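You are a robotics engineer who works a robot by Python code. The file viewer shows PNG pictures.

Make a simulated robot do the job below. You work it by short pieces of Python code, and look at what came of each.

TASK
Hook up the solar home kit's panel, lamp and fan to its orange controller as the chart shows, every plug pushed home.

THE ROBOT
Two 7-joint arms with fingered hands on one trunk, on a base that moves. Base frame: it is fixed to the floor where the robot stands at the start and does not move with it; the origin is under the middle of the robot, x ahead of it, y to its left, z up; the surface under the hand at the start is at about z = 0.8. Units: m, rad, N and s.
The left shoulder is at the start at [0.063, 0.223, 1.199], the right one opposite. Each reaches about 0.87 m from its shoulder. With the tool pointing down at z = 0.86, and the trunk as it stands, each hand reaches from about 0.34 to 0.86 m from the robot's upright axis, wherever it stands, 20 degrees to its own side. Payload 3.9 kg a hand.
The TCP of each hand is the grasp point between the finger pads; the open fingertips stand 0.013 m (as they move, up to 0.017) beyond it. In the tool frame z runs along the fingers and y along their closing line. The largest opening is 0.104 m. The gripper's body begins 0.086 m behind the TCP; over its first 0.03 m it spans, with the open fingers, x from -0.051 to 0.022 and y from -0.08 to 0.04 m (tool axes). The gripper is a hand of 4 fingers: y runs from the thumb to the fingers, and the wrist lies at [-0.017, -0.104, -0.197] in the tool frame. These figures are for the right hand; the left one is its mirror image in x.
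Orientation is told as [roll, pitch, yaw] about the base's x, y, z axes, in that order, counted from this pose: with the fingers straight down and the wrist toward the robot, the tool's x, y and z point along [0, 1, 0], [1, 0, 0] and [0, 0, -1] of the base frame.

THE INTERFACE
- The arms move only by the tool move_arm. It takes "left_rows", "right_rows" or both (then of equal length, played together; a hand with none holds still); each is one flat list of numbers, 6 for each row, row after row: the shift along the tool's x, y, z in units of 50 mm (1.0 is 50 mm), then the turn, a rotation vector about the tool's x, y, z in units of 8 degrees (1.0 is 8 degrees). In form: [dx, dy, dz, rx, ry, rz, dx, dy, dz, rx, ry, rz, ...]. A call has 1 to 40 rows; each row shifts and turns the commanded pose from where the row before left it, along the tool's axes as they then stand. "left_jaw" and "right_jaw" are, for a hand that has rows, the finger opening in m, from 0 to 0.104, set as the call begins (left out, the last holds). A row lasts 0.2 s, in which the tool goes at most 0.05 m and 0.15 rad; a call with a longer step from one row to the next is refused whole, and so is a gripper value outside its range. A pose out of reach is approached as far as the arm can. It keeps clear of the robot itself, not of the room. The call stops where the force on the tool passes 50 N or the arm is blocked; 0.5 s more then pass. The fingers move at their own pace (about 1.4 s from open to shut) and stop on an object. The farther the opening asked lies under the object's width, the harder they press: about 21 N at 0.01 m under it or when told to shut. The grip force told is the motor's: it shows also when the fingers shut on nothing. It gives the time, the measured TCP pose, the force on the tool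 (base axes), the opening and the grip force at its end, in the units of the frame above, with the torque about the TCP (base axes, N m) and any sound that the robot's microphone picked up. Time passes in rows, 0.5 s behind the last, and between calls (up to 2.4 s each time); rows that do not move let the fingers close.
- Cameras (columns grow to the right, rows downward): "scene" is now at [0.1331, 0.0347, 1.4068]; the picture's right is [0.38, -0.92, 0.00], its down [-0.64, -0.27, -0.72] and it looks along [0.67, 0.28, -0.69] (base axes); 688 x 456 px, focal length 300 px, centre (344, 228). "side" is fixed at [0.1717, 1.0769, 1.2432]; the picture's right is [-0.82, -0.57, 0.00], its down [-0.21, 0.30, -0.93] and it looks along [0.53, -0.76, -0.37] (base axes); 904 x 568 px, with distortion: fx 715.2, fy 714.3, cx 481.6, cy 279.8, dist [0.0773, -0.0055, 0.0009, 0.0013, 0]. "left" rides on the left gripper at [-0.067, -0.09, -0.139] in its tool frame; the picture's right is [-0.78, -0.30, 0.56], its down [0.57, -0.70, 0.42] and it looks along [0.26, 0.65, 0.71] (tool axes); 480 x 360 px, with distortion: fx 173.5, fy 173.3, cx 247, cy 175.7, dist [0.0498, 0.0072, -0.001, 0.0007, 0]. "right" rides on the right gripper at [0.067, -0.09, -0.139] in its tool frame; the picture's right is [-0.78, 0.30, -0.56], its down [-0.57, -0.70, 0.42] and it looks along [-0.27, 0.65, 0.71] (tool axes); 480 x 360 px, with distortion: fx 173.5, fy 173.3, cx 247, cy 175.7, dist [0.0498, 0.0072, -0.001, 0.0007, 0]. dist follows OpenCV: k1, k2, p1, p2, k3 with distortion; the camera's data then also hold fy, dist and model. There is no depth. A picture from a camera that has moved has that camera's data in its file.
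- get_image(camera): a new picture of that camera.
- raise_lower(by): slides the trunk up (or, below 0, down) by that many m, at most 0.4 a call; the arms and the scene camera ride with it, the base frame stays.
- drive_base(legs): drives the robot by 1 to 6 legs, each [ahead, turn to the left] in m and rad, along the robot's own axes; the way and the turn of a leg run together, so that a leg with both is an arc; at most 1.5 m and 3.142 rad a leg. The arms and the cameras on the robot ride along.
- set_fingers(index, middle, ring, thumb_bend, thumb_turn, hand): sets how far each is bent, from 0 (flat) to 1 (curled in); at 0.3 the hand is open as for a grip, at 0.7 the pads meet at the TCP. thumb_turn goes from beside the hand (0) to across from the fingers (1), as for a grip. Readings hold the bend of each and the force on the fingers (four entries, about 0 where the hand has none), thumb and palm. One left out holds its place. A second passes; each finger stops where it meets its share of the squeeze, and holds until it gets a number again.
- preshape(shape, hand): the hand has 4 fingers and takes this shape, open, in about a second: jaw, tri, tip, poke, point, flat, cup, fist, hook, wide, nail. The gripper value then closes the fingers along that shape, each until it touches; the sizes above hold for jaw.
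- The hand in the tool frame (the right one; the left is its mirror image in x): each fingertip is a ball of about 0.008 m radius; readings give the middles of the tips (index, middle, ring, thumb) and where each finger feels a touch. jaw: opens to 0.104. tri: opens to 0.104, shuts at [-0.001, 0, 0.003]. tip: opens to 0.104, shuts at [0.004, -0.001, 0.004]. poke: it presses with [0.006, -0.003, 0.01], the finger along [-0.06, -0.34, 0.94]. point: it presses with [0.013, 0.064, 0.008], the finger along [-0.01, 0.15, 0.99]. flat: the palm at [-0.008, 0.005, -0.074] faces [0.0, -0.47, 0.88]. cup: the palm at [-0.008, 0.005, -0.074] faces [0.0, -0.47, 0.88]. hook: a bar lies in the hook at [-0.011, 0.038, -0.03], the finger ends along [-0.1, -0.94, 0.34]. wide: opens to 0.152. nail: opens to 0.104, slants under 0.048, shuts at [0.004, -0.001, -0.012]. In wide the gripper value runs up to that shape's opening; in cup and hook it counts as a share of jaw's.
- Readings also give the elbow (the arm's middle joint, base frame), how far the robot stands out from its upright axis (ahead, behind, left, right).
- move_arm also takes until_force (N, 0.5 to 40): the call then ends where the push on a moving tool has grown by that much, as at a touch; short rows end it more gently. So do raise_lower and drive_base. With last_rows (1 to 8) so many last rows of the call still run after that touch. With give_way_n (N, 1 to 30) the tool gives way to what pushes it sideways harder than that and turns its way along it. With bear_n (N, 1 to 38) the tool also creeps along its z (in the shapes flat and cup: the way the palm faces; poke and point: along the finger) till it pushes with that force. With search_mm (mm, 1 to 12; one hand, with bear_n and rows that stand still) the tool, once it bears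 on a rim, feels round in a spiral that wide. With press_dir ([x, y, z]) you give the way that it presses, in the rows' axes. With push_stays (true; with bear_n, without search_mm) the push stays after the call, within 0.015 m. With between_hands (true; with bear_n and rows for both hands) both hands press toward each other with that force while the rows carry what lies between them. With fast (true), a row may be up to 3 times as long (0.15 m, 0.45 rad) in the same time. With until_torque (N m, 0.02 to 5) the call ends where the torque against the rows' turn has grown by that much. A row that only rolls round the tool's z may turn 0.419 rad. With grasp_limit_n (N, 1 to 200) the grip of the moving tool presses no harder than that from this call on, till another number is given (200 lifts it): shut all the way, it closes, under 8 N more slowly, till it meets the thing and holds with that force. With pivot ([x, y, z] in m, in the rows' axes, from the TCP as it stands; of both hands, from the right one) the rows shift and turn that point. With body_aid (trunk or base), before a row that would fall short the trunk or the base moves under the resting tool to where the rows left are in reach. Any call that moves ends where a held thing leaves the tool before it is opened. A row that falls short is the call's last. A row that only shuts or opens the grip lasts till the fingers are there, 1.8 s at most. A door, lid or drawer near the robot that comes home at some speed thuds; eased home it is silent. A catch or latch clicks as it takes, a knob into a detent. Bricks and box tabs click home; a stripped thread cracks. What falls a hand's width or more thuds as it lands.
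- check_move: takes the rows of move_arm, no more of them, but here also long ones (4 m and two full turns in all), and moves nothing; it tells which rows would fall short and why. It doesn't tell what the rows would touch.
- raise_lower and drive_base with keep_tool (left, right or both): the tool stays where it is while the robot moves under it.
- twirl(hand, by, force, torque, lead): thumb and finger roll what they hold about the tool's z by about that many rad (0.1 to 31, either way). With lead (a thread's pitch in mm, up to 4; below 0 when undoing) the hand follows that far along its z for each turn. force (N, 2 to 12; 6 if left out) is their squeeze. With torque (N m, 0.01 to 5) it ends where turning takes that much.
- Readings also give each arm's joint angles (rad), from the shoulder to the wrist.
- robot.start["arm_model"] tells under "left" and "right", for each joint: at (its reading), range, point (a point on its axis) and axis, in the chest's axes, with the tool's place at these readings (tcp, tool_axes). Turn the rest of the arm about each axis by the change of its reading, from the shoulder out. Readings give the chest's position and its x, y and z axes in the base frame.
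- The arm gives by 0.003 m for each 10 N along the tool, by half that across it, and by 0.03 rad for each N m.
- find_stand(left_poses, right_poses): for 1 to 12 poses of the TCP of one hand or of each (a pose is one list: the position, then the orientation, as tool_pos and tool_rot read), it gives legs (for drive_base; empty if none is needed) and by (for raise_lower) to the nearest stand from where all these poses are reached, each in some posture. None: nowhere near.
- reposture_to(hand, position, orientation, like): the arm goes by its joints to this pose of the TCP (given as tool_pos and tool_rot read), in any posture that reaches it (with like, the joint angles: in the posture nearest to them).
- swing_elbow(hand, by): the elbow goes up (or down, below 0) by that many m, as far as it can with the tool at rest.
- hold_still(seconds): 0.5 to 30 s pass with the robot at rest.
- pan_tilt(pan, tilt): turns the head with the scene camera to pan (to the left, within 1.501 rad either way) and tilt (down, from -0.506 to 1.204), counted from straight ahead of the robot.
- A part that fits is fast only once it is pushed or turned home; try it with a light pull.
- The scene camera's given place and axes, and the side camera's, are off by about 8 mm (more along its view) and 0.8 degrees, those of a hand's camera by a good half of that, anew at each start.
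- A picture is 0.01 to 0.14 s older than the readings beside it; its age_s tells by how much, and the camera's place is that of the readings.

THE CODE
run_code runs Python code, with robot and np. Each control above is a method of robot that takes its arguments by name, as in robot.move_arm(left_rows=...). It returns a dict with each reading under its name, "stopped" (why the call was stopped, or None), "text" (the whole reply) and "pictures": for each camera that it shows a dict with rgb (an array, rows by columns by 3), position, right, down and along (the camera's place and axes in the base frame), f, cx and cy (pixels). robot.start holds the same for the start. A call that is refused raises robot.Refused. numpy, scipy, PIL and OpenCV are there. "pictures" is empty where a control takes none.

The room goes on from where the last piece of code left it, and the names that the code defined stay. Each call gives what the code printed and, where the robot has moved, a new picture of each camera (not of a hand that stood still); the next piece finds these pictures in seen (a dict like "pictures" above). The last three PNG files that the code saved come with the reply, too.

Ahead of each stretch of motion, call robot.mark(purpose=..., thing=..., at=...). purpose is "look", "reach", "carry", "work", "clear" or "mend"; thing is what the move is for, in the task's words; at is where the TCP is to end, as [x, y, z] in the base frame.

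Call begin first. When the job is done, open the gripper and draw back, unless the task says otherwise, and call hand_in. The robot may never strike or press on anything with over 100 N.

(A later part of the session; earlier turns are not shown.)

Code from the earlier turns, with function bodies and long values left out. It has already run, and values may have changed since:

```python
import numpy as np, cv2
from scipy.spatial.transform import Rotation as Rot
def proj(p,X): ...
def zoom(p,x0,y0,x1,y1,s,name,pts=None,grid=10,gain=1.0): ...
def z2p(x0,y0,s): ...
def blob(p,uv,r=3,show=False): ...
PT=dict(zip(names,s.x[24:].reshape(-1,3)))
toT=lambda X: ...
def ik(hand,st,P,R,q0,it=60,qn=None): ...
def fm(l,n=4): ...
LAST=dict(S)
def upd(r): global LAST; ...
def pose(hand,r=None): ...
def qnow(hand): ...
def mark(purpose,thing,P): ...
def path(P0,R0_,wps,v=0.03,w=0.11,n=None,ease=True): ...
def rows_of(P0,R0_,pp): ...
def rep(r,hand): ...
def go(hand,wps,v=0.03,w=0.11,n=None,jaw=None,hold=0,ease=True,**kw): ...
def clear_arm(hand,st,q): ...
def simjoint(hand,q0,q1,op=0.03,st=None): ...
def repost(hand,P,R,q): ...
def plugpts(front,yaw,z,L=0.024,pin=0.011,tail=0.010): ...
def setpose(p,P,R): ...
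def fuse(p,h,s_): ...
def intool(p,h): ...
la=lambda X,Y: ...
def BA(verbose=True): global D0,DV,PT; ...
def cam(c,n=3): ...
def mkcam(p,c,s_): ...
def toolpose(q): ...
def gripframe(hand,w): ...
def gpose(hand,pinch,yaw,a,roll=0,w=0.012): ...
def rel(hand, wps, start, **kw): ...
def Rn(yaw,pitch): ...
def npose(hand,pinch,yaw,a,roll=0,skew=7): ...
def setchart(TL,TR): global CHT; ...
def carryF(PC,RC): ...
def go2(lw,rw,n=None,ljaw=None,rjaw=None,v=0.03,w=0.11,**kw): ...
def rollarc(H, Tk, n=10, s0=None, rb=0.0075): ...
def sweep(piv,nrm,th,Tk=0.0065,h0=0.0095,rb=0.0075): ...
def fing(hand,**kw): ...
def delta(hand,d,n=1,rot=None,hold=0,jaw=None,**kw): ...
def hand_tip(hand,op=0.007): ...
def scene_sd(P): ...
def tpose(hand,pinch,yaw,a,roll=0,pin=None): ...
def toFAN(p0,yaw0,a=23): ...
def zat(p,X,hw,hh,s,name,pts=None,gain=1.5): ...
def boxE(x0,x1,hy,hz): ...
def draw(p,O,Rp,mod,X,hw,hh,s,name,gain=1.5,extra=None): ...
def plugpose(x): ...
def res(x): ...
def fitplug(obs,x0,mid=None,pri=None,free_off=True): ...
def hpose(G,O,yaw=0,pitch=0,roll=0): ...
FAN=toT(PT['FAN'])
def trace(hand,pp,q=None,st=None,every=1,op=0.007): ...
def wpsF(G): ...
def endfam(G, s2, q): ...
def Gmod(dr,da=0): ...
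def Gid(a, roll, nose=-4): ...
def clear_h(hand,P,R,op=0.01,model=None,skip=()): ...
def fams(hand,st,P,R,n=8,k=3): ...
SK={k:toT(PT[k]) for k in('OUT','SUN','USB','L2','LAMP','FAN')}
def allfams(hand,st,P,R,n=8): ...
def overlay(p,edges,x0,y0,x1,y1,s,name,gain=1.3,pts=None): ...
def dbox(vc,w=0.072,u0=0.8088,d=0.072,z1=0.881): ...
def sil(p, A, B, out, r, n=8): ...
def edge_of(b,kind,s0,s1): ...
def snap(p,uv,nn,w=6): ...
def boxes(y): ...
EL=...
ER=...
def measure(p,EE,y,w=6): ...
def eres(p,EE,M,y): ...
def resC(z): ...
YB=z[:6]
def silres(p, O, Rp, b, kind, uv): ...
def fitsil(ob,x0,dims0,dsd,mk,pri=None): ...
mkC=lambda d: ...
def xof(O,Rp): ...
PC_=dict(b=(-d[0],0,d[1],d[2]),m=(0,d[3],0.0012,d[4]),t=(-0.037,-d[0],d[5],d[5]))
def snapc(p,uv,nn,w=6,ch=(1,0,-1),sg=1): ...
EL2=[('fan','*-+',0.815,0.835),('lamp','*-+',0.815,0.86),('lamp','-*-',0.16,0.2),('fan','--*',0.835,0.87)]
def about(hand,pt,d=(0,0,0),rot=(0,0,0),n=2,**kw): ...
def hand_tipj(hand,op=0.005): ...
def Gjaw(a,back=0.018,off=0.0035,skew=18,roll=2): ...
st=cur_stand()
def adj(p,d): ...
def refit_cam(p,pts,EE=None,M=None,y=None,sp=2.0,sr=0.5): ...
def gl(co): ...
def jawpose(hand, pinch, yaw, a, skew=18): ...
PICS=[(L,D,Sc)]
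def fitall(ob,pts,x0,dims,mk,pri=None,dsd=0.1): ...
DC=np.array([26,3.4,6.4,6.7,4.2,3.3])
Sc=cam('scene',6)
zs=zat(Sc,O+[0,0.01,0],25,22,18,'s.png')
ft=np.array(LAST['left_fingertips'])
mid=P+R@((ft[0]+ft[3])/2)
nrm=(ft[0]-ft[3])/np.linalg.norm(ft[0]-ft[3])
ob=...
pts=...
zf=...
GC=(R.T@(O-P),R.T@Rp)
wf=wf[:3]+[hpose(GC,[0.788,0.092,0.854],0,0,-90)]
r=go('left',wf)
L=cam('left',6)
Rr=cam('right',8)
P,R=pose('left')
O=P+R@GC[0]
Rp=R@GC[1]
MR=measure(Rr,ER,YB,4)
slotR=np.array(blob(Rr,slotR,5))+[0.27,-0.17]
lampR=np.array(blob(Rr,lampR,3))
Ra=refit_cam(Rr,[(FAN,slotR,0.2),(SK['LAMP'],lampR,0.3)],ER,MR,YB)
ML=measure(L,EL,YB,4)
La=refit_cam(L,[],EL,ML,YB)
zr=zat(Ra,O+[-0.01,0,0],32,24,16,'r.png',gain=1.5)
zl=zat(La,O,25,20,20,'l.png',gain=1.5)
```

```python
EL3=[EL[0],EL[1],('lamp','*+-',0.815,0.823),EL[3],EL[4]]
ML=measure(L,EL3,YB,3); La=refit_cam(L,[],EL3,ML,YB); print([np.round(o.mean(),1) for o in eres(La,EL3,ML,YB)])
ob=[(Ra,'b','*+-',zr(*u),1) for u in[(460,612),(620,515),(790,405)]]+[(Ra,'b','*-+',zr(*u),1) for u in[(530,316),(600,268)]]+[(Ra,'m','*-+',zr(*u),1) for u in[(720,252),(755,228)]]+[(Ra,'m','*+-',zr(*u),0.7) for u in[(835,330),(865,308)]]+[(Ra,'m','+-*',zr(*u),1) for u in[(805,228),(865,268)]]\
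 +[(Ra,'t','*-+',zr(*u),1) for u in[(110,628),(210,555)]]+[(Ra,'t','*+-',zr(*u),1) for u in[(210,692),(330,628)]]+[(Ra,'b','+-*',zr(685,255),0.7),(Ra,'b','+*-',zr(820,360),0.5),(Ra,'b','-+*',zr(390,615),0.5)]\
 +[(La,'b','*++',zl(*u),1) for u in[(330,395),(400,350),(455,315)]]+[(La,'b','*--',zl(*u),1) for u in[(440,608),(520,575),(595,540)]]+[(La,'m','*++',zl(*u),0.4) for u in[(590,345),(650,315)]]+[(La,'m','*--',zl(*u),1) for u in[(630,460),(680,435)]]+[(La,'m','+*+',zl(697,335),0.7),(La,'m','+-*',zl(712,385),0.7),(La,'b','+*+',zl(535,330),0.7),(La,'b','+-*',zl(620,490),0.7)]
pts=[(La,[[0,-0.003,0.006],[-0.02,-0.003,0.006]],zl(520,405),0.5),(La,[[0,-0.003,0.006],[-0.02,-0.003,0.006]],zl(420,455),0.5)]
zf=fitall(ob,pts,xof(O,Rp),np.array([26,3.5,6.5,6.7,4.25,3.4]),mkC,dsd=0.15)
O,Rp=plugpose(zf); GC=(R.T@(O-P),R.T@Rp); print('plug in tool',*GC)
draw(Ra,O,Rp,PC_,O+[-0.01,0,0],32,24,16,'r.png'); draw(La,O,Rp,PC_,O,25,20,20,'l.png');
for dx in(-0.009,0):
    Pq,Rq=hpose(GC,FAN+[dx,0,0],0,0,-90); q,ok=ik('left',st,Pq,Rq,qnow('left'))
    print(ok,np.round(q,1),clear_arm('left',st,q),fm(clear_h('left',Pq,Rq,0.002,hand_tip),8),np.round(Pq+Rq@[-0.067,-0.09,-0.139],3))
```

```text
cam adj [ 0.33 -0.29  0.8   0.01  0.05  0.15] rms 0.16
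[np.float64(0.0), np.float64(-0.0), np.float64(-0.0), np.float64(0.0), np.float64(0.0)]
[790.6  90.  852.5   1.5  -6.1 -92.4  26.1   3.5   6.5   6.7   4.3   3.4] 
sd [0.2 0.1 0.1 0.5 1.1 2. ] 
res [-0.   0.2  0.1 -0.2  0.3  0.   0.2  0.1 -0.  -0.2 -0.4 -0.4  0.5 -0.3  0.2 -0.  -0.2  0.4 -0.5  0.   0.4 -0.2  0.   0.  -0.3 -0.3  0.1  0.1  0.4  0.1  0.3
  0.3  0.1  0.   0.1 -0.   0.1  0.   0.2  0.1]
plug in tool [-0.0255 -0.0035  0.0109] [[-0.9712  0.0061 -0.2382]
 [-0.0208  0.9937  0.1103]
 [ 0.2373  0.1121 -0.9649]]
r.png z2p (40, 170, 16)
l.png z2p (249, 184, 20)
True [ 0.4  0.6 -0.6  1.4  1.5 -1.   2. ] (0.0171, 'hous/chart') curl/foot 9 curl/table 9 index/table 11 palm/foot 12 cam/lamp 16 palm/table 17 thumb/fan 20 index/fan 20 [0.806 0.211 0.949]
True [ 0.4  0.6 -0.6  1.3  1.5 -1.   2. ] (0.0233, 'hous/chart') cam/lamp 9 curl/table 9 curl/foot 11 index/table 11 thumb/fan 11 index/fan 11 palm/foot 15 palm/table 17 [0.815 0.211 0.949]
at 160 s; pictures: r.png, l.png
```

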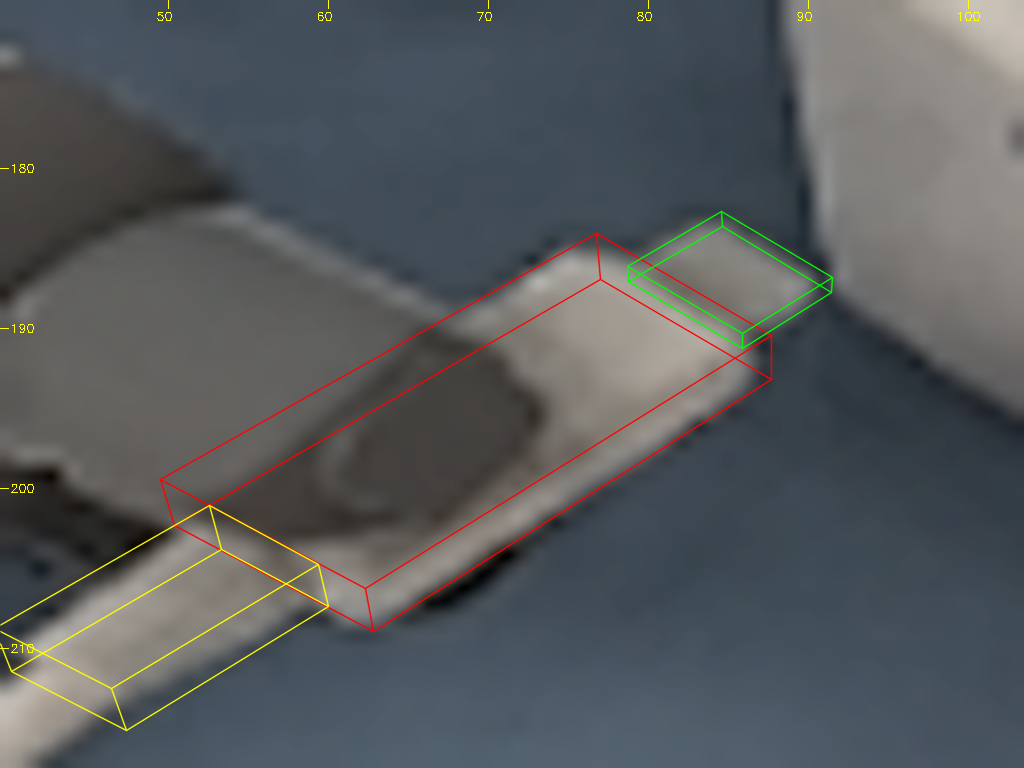

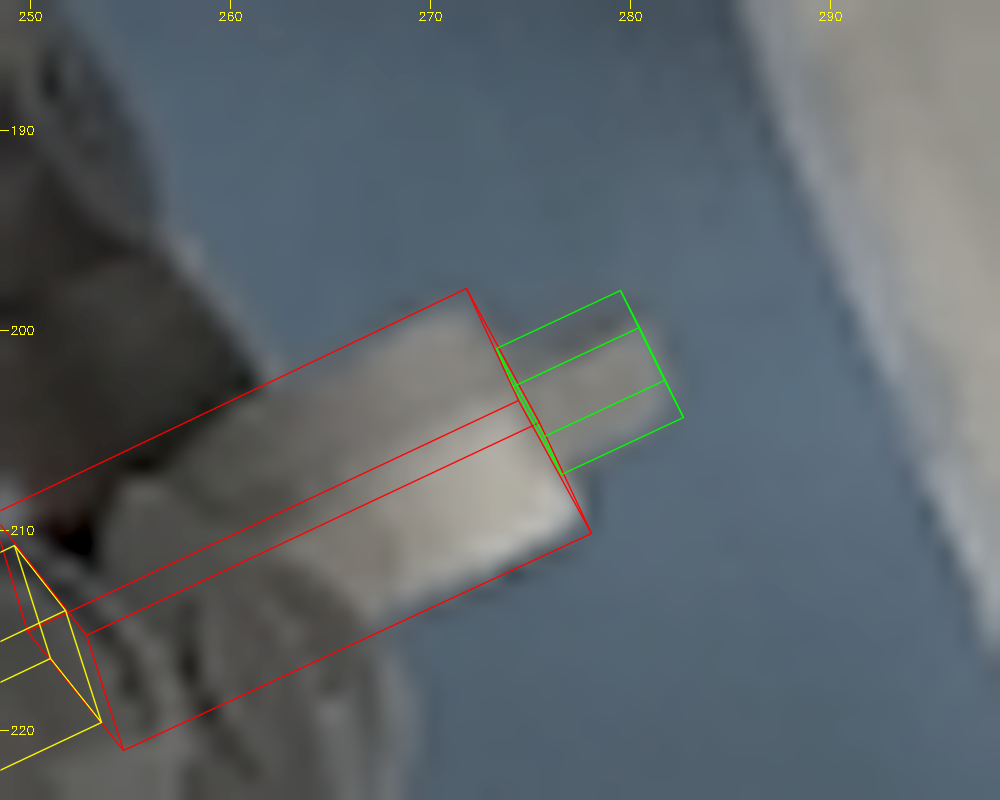

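```python
Pq,Rq=hpose(GC,FAN+[-0.0087,0,0],0,0,-91)
r=go('left',[(Pq,Rq)],n=5)
L=cam('left',6); Rr=cam('right',8); PICS.append((L,Rr))
MR=measure(Rr,ER[1:],YB,4); slotR=np.array(blob(Rr,slotR,4)); Ra['rgb']=Rr['rgb']; print([np.round(o.mean(),1) for o in eres(Ra,ER[1:],MR,YB)])
ML2=measure(L,EL2,YB,w=4); La=refit_cam(L,[],EL2,ML2,YB); print([np.round(o,1) for o in eres(La,EL2,ML2,YB)])
O,Rp=plugpose(np.r_[(FAN+[-0.0087,0,0])*1000,0,0,-91])
zr=draw(Ra,O,Rp,PC_,O+[-0.005,0,0],26,20,19,'r.png',extra=[FAN]); zl=draw(La,O,Rp,PC_,O,22,17,23,'l.png',extra=[FAN],gain=1.8); zat(Ra,O+[-0.005,0,0],26,20,19,'r0.png',gain=1.8);
```

```text
t 161.6 stopped None left P [0.7715 0.0714 0.8437] F [-0.4  0.3  0.1] M [-0.03  0.01  0.03] open 0.0031 grip 19.6 q [0.379, 0.599, -0.593, 1.379, 1.471, -0.956, 1.969] elbow [0.392 0.334 1.086] ff [20.0, 0.0, 0.1, 0.1, 20.0, 0.0]
   ['left_touch: [[-0.0065, 0.0027, 0.0047], -, -, [-0.0062, -0.0054, 0.0025]]', "left joints allow a turn about the tool's z of: [0.873, -0.698]"]
[np.float64(0.1), np.float64(0.1), np.float64(-0.1), np.float64(-0.1), np.float64(0.3), np.float64(-0.2)]
cam adj [ 0.76 -0.42  0.42 -0.06  0.01  0.12] rms 0.39
[array([-0. , -0. ,  0.1, -0. , -0.1,  0.1, -0.1,  0. ]), array([-0.1,  0. , -0.2, -0. , -0. , -0. ,  0.1,  0.2]), array([ 0.3,  0. ,  0.1, -0. ,  0.1, -0.1, -0.2, -0. ]), array([ 0.3,  0.2, -1.4,  0.3,  0.3, -0.1,  0.2,  0.1])]
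r.png z2p (78, 179, 19)
l.png z2p (253, 188, 23)
r0.png z2p (78, 179, 19)
at 162 s; pictures: scene, left, side, r.png, l.png, r0.png
```

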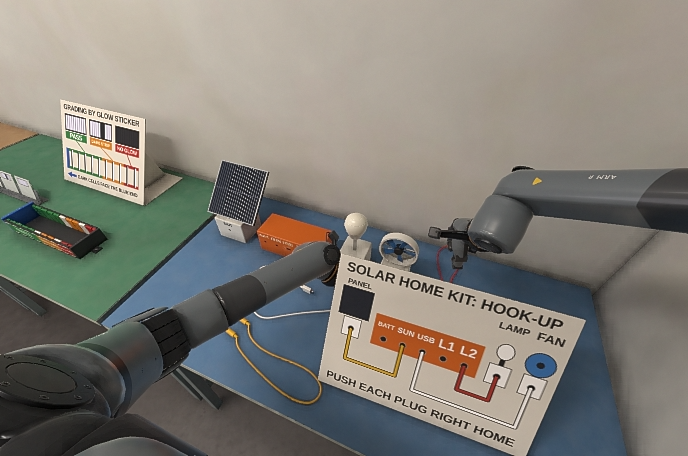

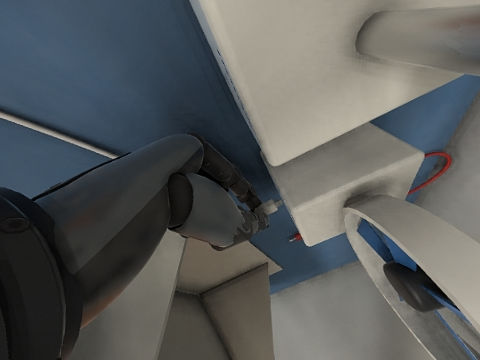

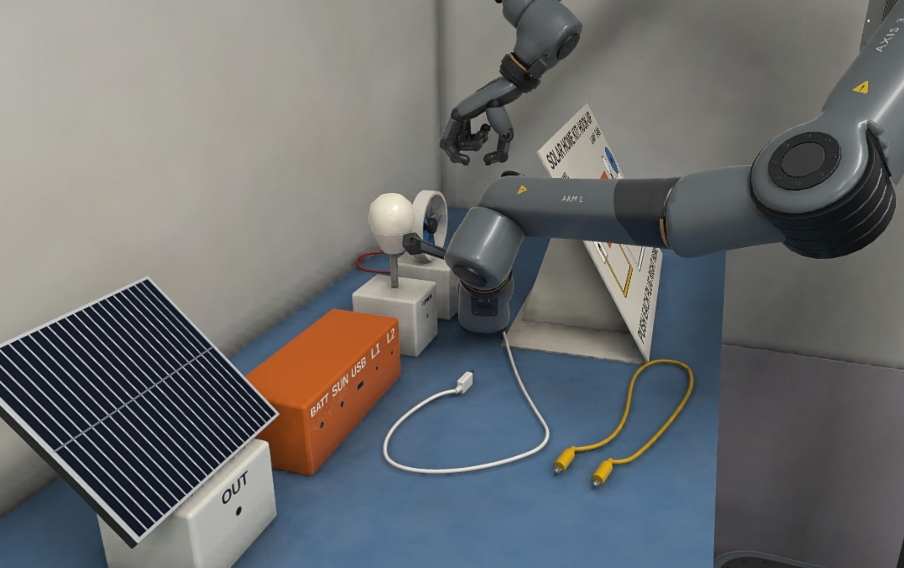

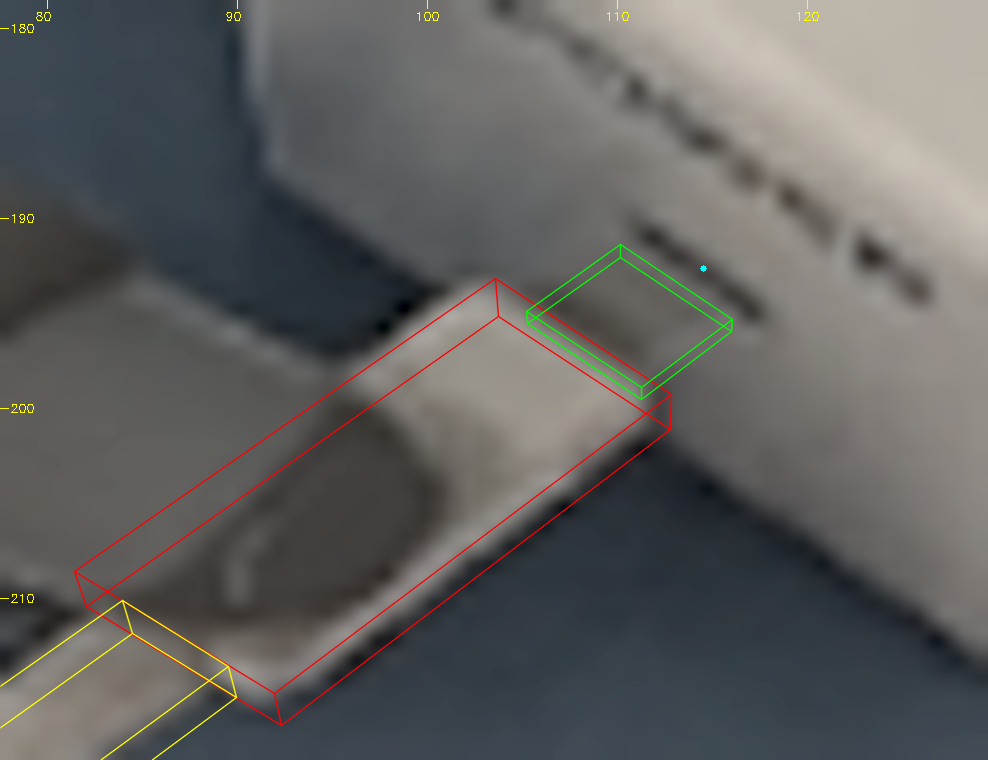

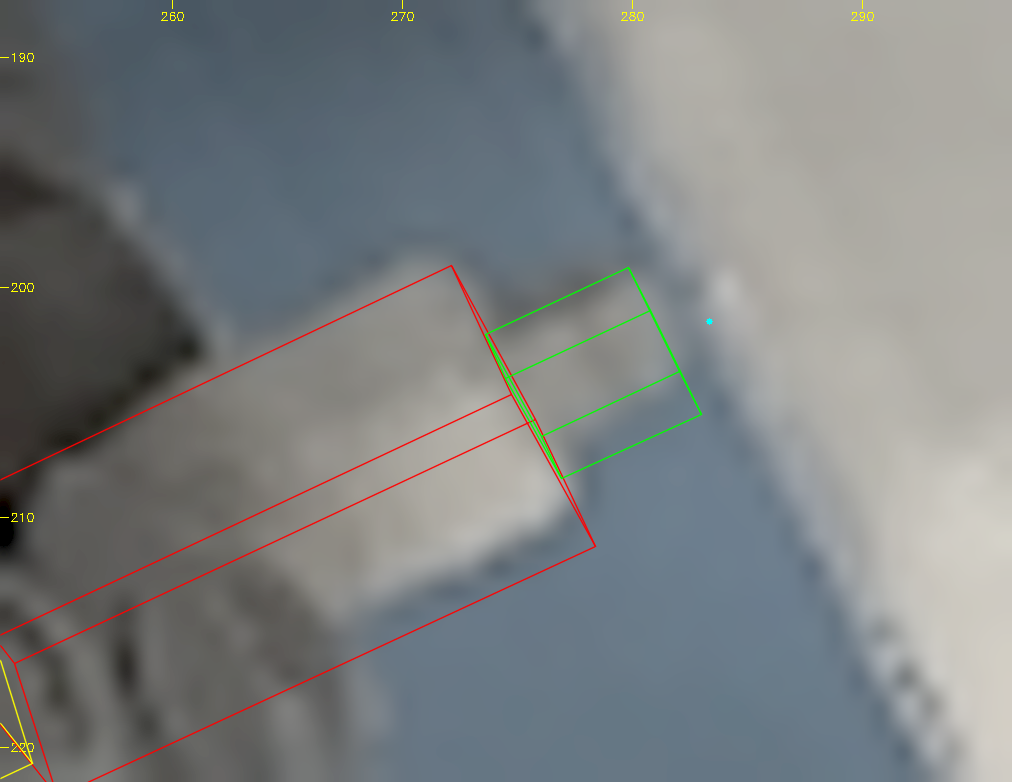

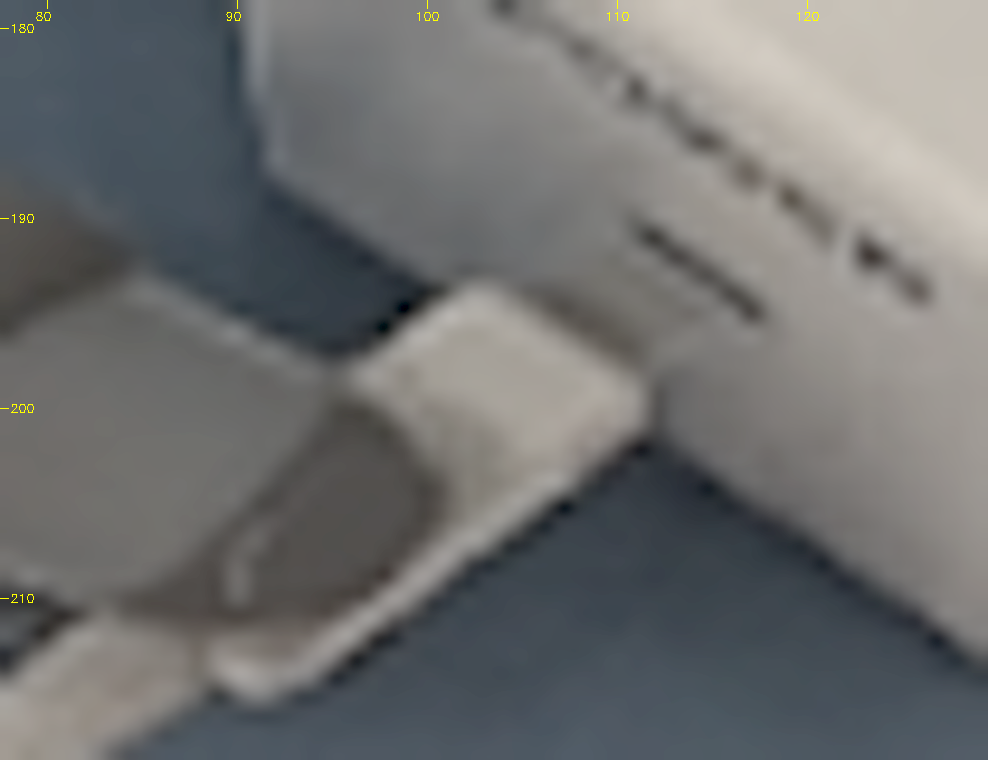

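```python
DCf=zf[6:].copy()
zl0=z2p(247,184,20)
obL=[o for o in ob if o[0] is not Ra and o[0].get('cam')=='left']
obn=[(La,)+o[1:] for o in obL]+[(Ra,'b','*+-',zr(*u),1) for u in[(310,687),(470,565),(630,440)]]+[(Ra,'b','*-+',zr(*u),1) for u in[(380,345),(440,300)]]+[(Ra,'b','+-*',zr(570,322),0.7),(Ra,'b','+*-',zr(655,400),0.5),(Ra,'b','-+*',zr(235,693),0.5)]+[(Ra,'t','*-+',zr(25,660),1),(Ra,'t','*+-',zr(150,722),1)]
zf=fitall(obn,[],xof(O,Rp),DCf,mkC,dsd=0.02,pri=lambda x:[x[3]/3,x[4]/3,(x[5]+91)/3])
O,Rp=plugpose(zf); e=O+Rp[:,0]*0.0067-FAN; print('tip - slot',e*1000)
P,R=pose('left'); Pb=P.copy(); c=np.array([0,-e[1],-e[2]])
mark('work','white lead, small plug into FAN',P+c+[0.009,0,0])
wp=[(P+c+[0.0003,0,0],R),(P+c+[0.0008,0,0],R)]+[(P+c+[0.0008+0.0012*i,0,0],R) for i in range(1,10)]
r=upd(robot.move_arm(left_rows=rows_of(P,R,wp),until_force=4)); rep(r,'left'); print((pose('left')[0]-Pb)*1000)
L=cam('left',6); Rr=cam('right',8); Ra['rgb']=Rr['rgb']
zoom(Ra,78,179,130,219,19,'r0.png',gain=1.8); zoom(L,253,188,297,222,23,'l.png',gain=1.8);
```

```text
[800.6  67.3 845.2  -0.2  -0.1 -90.9  26.1   3.5   6.6   6.7   4.3   3.4] 
sd [0.2 0.2 0.2 0.5 0.7 0.8] 
res [-0.5  0.   0.5 -0.2 -0.  -0.  -0.3 -0.3  0.1 -0.   0.1 -0.1  0.   0.1  0.3  0.2  0.   0.   0.2  0.1 -0.   0.2  0.3 -0.   0.  -0.   0.   0.  -0.   0.  -0.1
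 -0.   0. ]
tip - slot [-1.4229  1.0394 -0.5675]
t 163.7 stopped stopped in row 8 (left hand): the force on the tool changed by as much as was asked; the commanded pose now lies on the row's line, as far along as the tool got left P [0.775  0.0719 0.8448] F [-0.2 -0.   0.1] M [-0.03 -0.05 -0.03] open 0.003 grip 19.9 q [0.389, 0.592, -0.593, 1.361, 1.473, -0.96, 1.963] elbow [0.396 0.334 1.087] ff [19.8, 0.1, 0.1, 0.0, 20.6, 0.0]
   ['left_touch: [[-0.0071, 0.0018, 0.0035], -, -, [-0.0064, -0.0046, 0.0025]]', "left joints allow a turn about the tool's z of: [0.873, -0.698]"]
[3.4965 0.5141 1.1   ]
at 164 s; pictures: scene, left, side, r0.png, l.png
```

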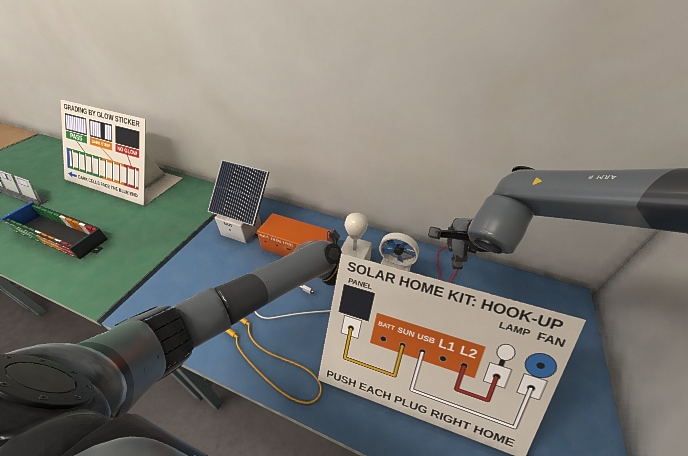

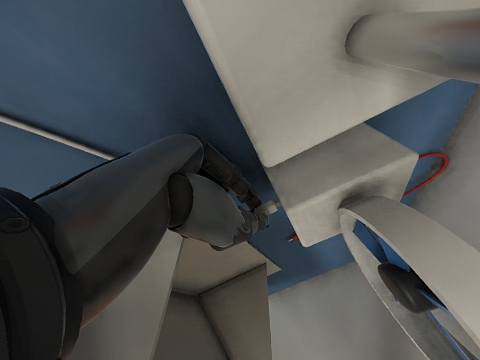

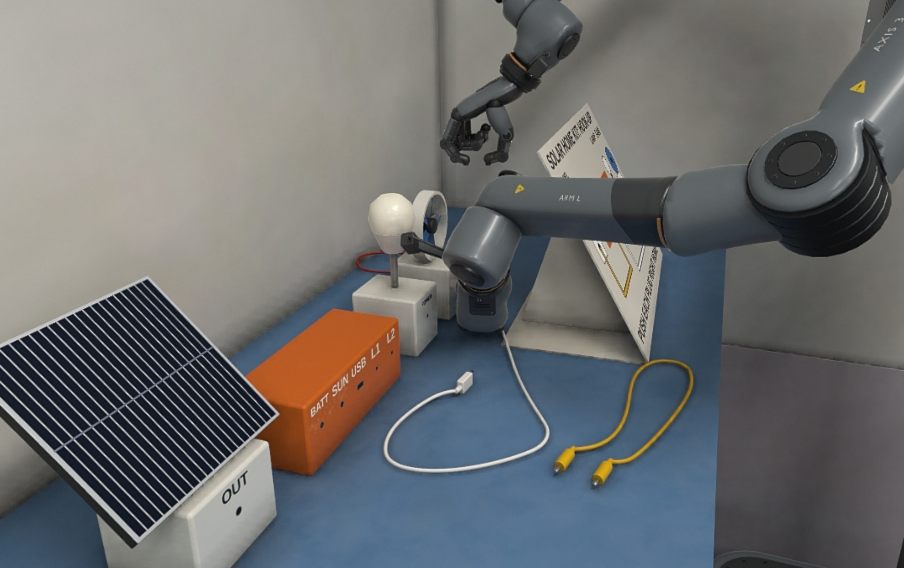

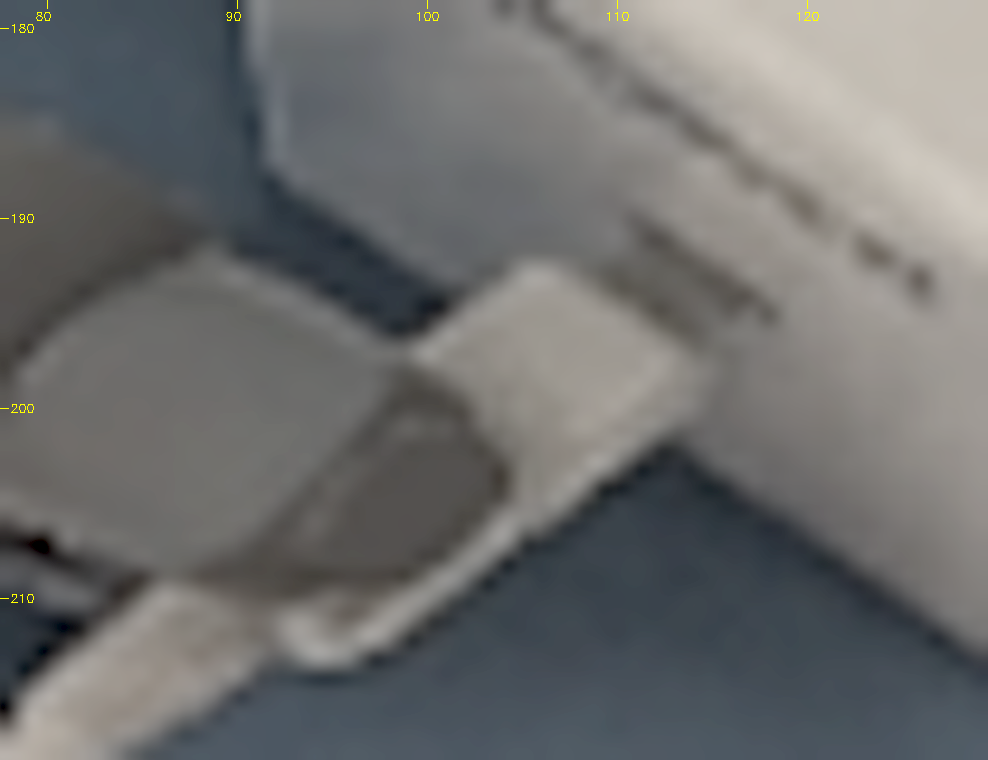

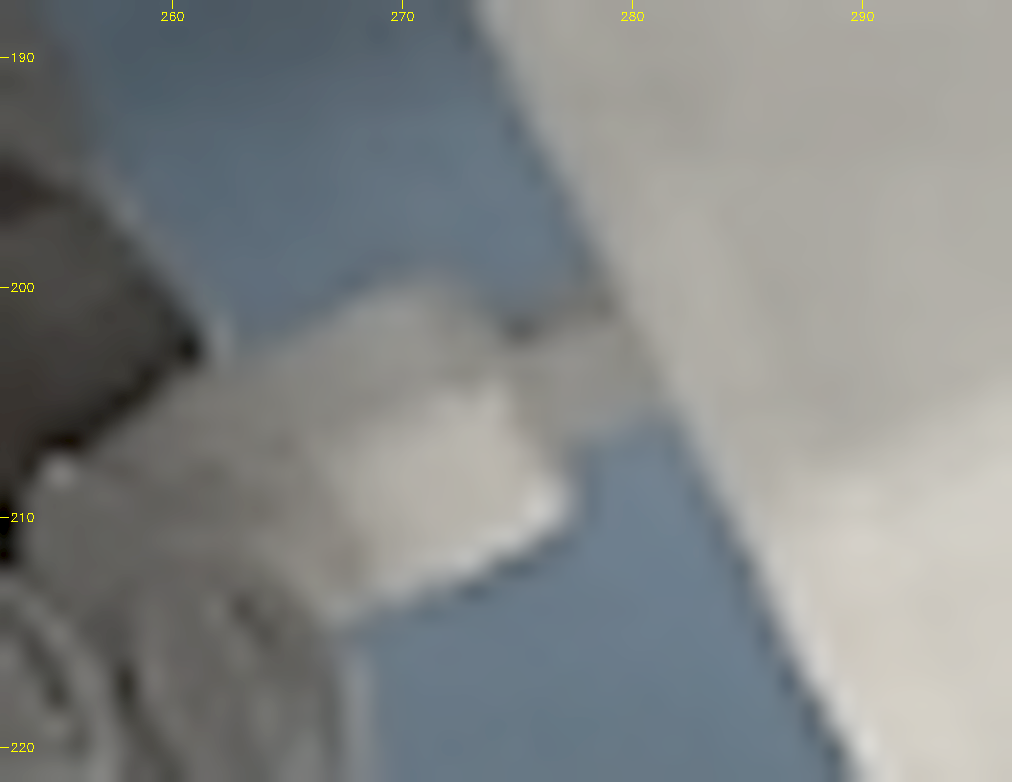

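```python
P,R=pose('left'); Pb=P.copy()
r=upd(robot.move_arm(left_rows=[0.]*6*9,bear_n=13,press_dir=[float(t) for t in R.T@[1,0,0]])); rep(r,'left'); print((pose('left')[0]-Pb)*1000,toT(np.array(r['left_mean force'])),r['left_fingertips'])
L=cam('left',6); Rr=cam('right',8); Ra['rgb']=Rr['rgb']
zoom(Ra,78,179,130,219,19,'r0.png',gain=1.8); zoom(L,243,188,287,222,23,'l.png',gain=1.8);
```

```text
t 165.7 stopped None left P [0.7792 0.0723 0.8423] F [-12.    1.9  -1.1] M [-0.   -0.01 -0.03] open 0.003 grip 20.9 q [0.412, 0.578, -0.593, 1.319, 1.484, -0.976, 1.946] elbow [0.4   0.329 1.086] ff [20.7, 0.1, 0.0, 0.0, 21.2, 0.0]
   ['left_mean force: [-8.88, -1.53, 0.16]', 'left_touch: [[-0.0066, 0.0026, 0.0047], -, -, [-0.0053, -0.0051, 0.0022]]', 'right_mean force: [0.12, -0.18, -0.04]', "left joints allow a turn about the tool's z of: [0.873, -0.698]"]
[ 4.1956  0.4081 -2.5   ] [-8.9442  1.0941  0.16  ] [[-0.0072, 0.0072, 0.0038], [0.0115, -0.0021, -0.0567], [0.0303, -0.0051, -0.0639], [-0.0039, -0.0111, 0.0039]]
at 166 s; pictures: scene, left, side, r0.png, l.png
```

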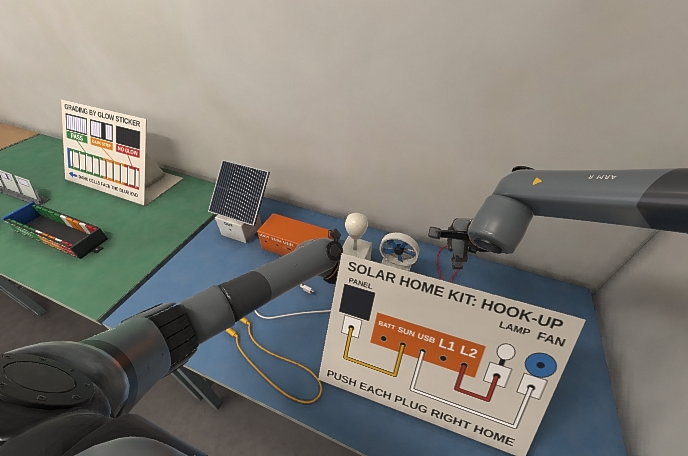

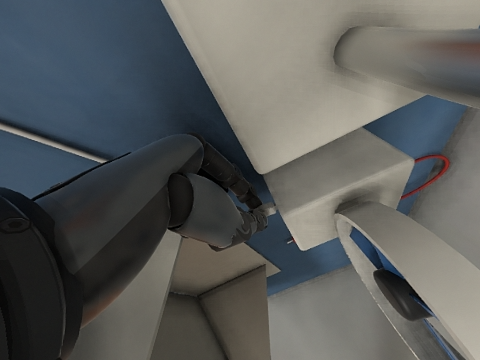

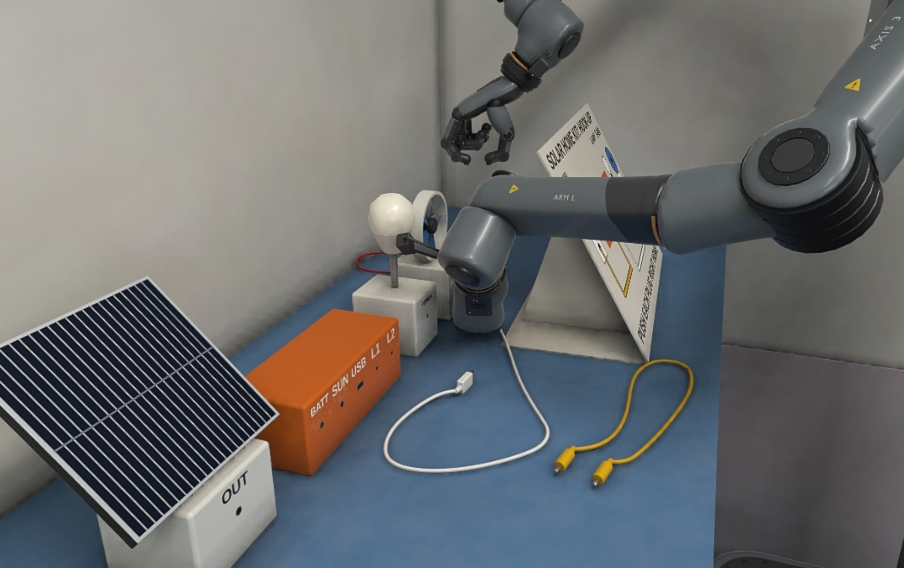

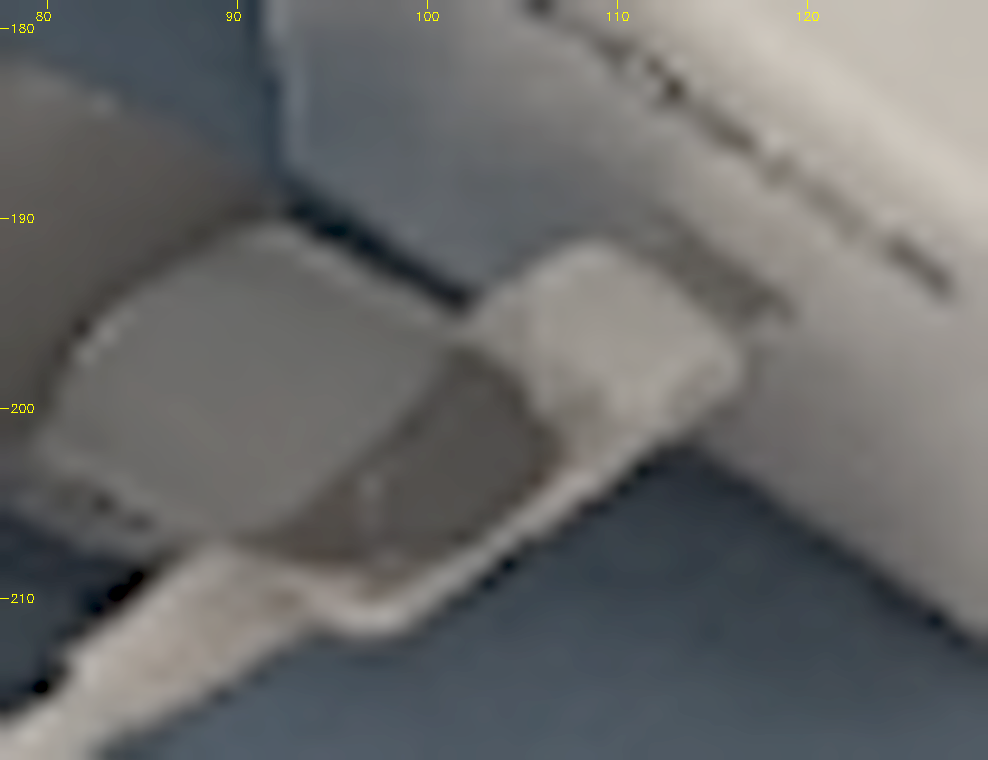

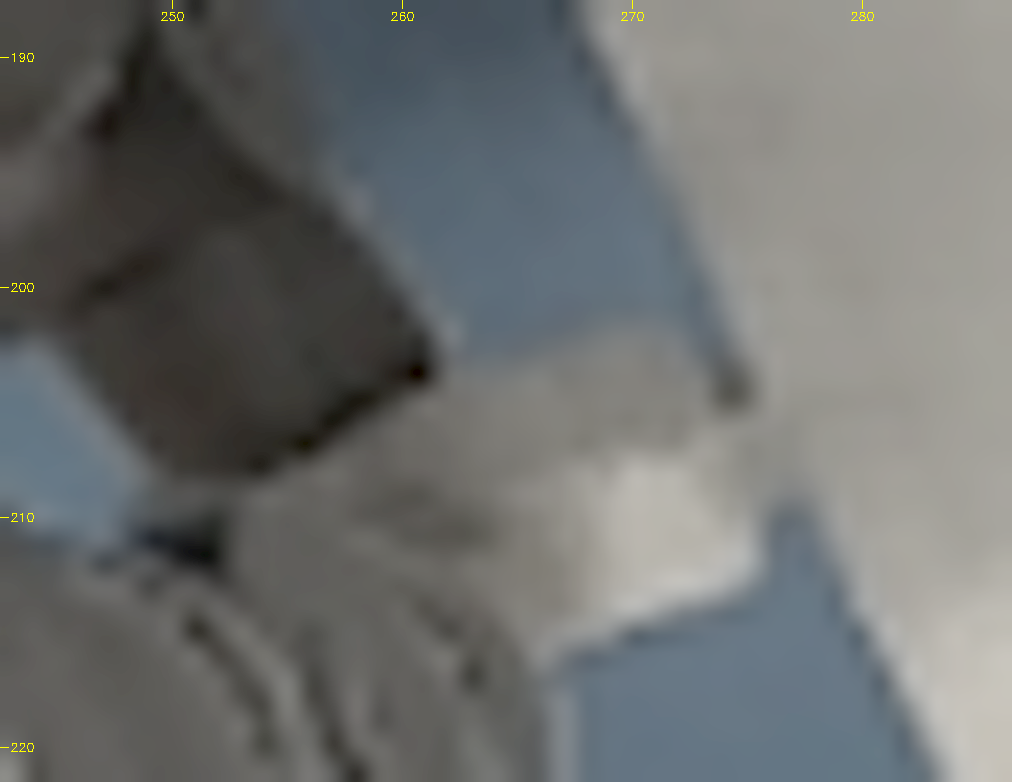

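```python
MR=measure(Rr,ER[1:],YB,4); lampR=np.array(blob(Rr,proj(Rr,PT['LAMP'])+[-1.5,1],3)); Ra=refit_cam(Rr,[(SK['LAMP'],lampR,0.3)],ER[1:],MR,YB); print([np.round(o.mean(),1) for o in eres(Ra,ER[1:],MR,YB)],proj(Ra,PT['FAN']))
EL4=[('fan','*-+',0.815,0.835),('lamp','*-+',0.815,0.86),('lamp','-*+',0.16,0.2),('fan','-*+',0.035,0.06),('fan','-+*',0.85,0.872)]
ML=measure(L,EL4,YB,w=4); La=refit_cam(L,[],EL4,ML,YB); print([np.round(o,1) for o in eres(La,EL4,ML,YB)])
zr=z2p(78,179,19); zl=z2p(243,188,23)
obn=[(Ra,'b','*+-',zr(*u),1) for u in[(410,622),(530,545),(650,450)]]+[(Ra,'b','*-+',zr(*u),1) for u in[(490,295),(550,255)]]+[(Ra,'b','+-*',zr(675,285),0.7),(Ra,'b','+*-',zr(745,365),0.5),(Ra,'b','-+*',zr(335,628),0.5)]+[(Ra,'t','*-+',zr(100,632),1),(Ra,'t','*-+',zr(175,560),1),(Ra,'t','*+-',zr(200,705),1),(Ra,'t','*+-',zr(280,648),1)]\
 +[(La,'b','*++',zl(*u),1) for u in[(520,358),(620,325)]]+[(La,'b','*--',zl(*u),1) for u in[(570,655),(650,625),(730,595)]]+[(La,'b','+*+',zl(695,360),0.7),(La,'b','+-*',zl(762,530),0.7)]
zf=fitall(obn,[],np.r_[805,66,846,0,5,-91],DCf,mkC,dsd=0.02,pri=lambda x:[(x[5]+91)/10])
O,Rp=plugpose(zf); print('body front - face',(O-FAN)*1000,'tip',(O+Rp[:,0]*0.0067-FAN)*1000)
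draw(Ra,O,Rp,PC_,O+[-0.005,0,0],26,20,19,'r.png',extra=[FAN]); draw(La,O,Rp,PC_,O,22,17,23,'l.png',extra=[FAN],gain=1.8);
```

```text
cam adj [ 0.55 -1.46  0.23  0.11 -0.16  0.19] rms 0.2
[np.float64(-0.0), np.float64(0.1), np.float64(0.1), np.float64(-0.0), np.float64(0.1), np.float64(-0.0)] [115.8307 192.6208]
cam adj [ 0.6  -1.25  0.63 -0.    0.01  0.2 ] rms 0.2
[array([ 0.1, -0.1,  0.1,  0.1, -0. , -0. ,  0.1, -0.1]), array([ 0. ,  0. , -0.1, -0.1, -0. , -0. , -0. ,  0.1]), array([ 0.2,  0.1, -0. ,  0. , -0. ,  0. , -0. , -0.1]), array([-0.2, -0. ,  0.1,  0.1,  0.2,  0.2,  0.1,  0.1]), array([ 0. ,  0. , -0.2, -0.1,  0.1,  0.1, -0.4, -0. ])]
[805.4  66.5 845.7  -2.7   3.7 -91.4  26.1   3.5   6.5   6.7   4.3   3.4] 
sd [0.2 0.2 0.3 0.8 2.4 1.9] 
res [-0.   0.4  0.   0.1  0.1 -0.  -0.2  0.2 -0.2  0.8  0.2  0.2  0.1 -0.1  0.   0.  -0.   0.2  0.1  0.   0.   0.   0.   0.   0.1 -0. ]
body front - face [-3.2927  0.2952 -0.0659] tip [ 3.3858 -0.0186  0.3703]
r.png z2p (83, 176, 19)
l.png z2p (251, 189, 23)
at 166 s; pictures: r.png, l.png
```

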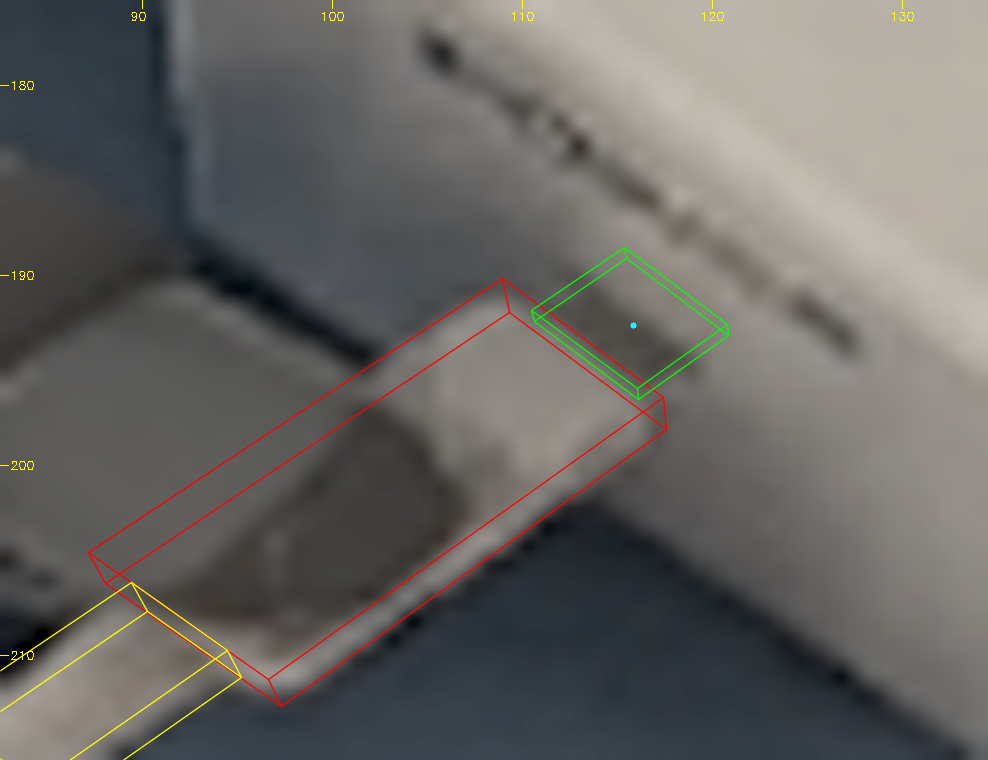

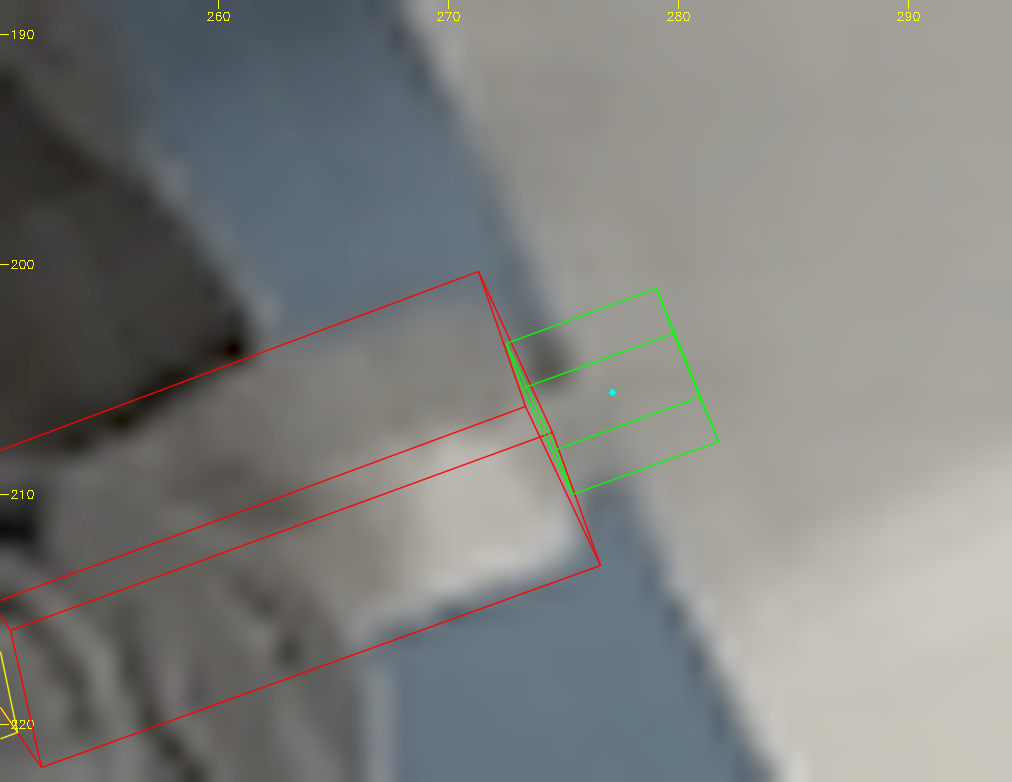

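```python
P,R=pose('left'); Pb=P.copy()
Rm=Rot.from_rotvec(np.radians([0,2,0])).as_matrix(); Pe=FAN+Rm@(P-FAN)+[0,-0.001,0.001]
pp=path(P,R,[(Pe,Rm@R)],n=3,ease=False)
r=upd(robot.move_arm(left_rows=rows_of(P,R,pp)+[0.]*6*7,bear_n=16,press_dir=[float(t) for t in R.T@[1,0,0]])); rep(r,'left'); print((pose('left')[0]-Pb)*1000,toT(np.array(r['left_mean force'])),r['left_fingertips'])
L=cam('left',6); Rr=cam('right',8); Ra['rgb']=Rr['rgb']
zoom(Ra,83,176,135,216,19,'r0.png',gain=1.8); zoom(L,243,188,287,222,23,'l.png',gain=1.8);
```

```text
t 167.8 stopped None left P [0.7825 0.0701 0.8439] F [-14.7   1.2  -0.5] M [-0.   -0.01 -0.01] open 0.003 grip 21.3 q [0.442, 0.567, -0.593, 1.285, 1.497, -1.009, 1.96] elbow [0.413 0.326 1.09 ] ff [21.2, 0.0, 0.1, 0.0, 20.8, 0.0]
   ['left_mean force: [-13.27, -2.18, -0.72]', 'left_touch: [[-0.0073, 0.0029, 0.0036], -, -, [-0.0041, -0.0045, 0.0025]]', 'right_mean force: [0.06, 0.1, 0.41]', "left joints allow a turn about the tool's z of: [1.047, -0.698]", 'heard: snap']
[ 3.2929 -2.2442  1.6   ] [-13.3352   1.7369  -0.72  ] [[-0.0072, 0.0072, 0.0038], [0.0115, -0.0021, -0.0567], [0.0303, -0.0051, -0.0639], [-0.0039, -0.0111, 0.0039]]
at 168 s; pictures: scene, left, side, r0.png, l.png
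```

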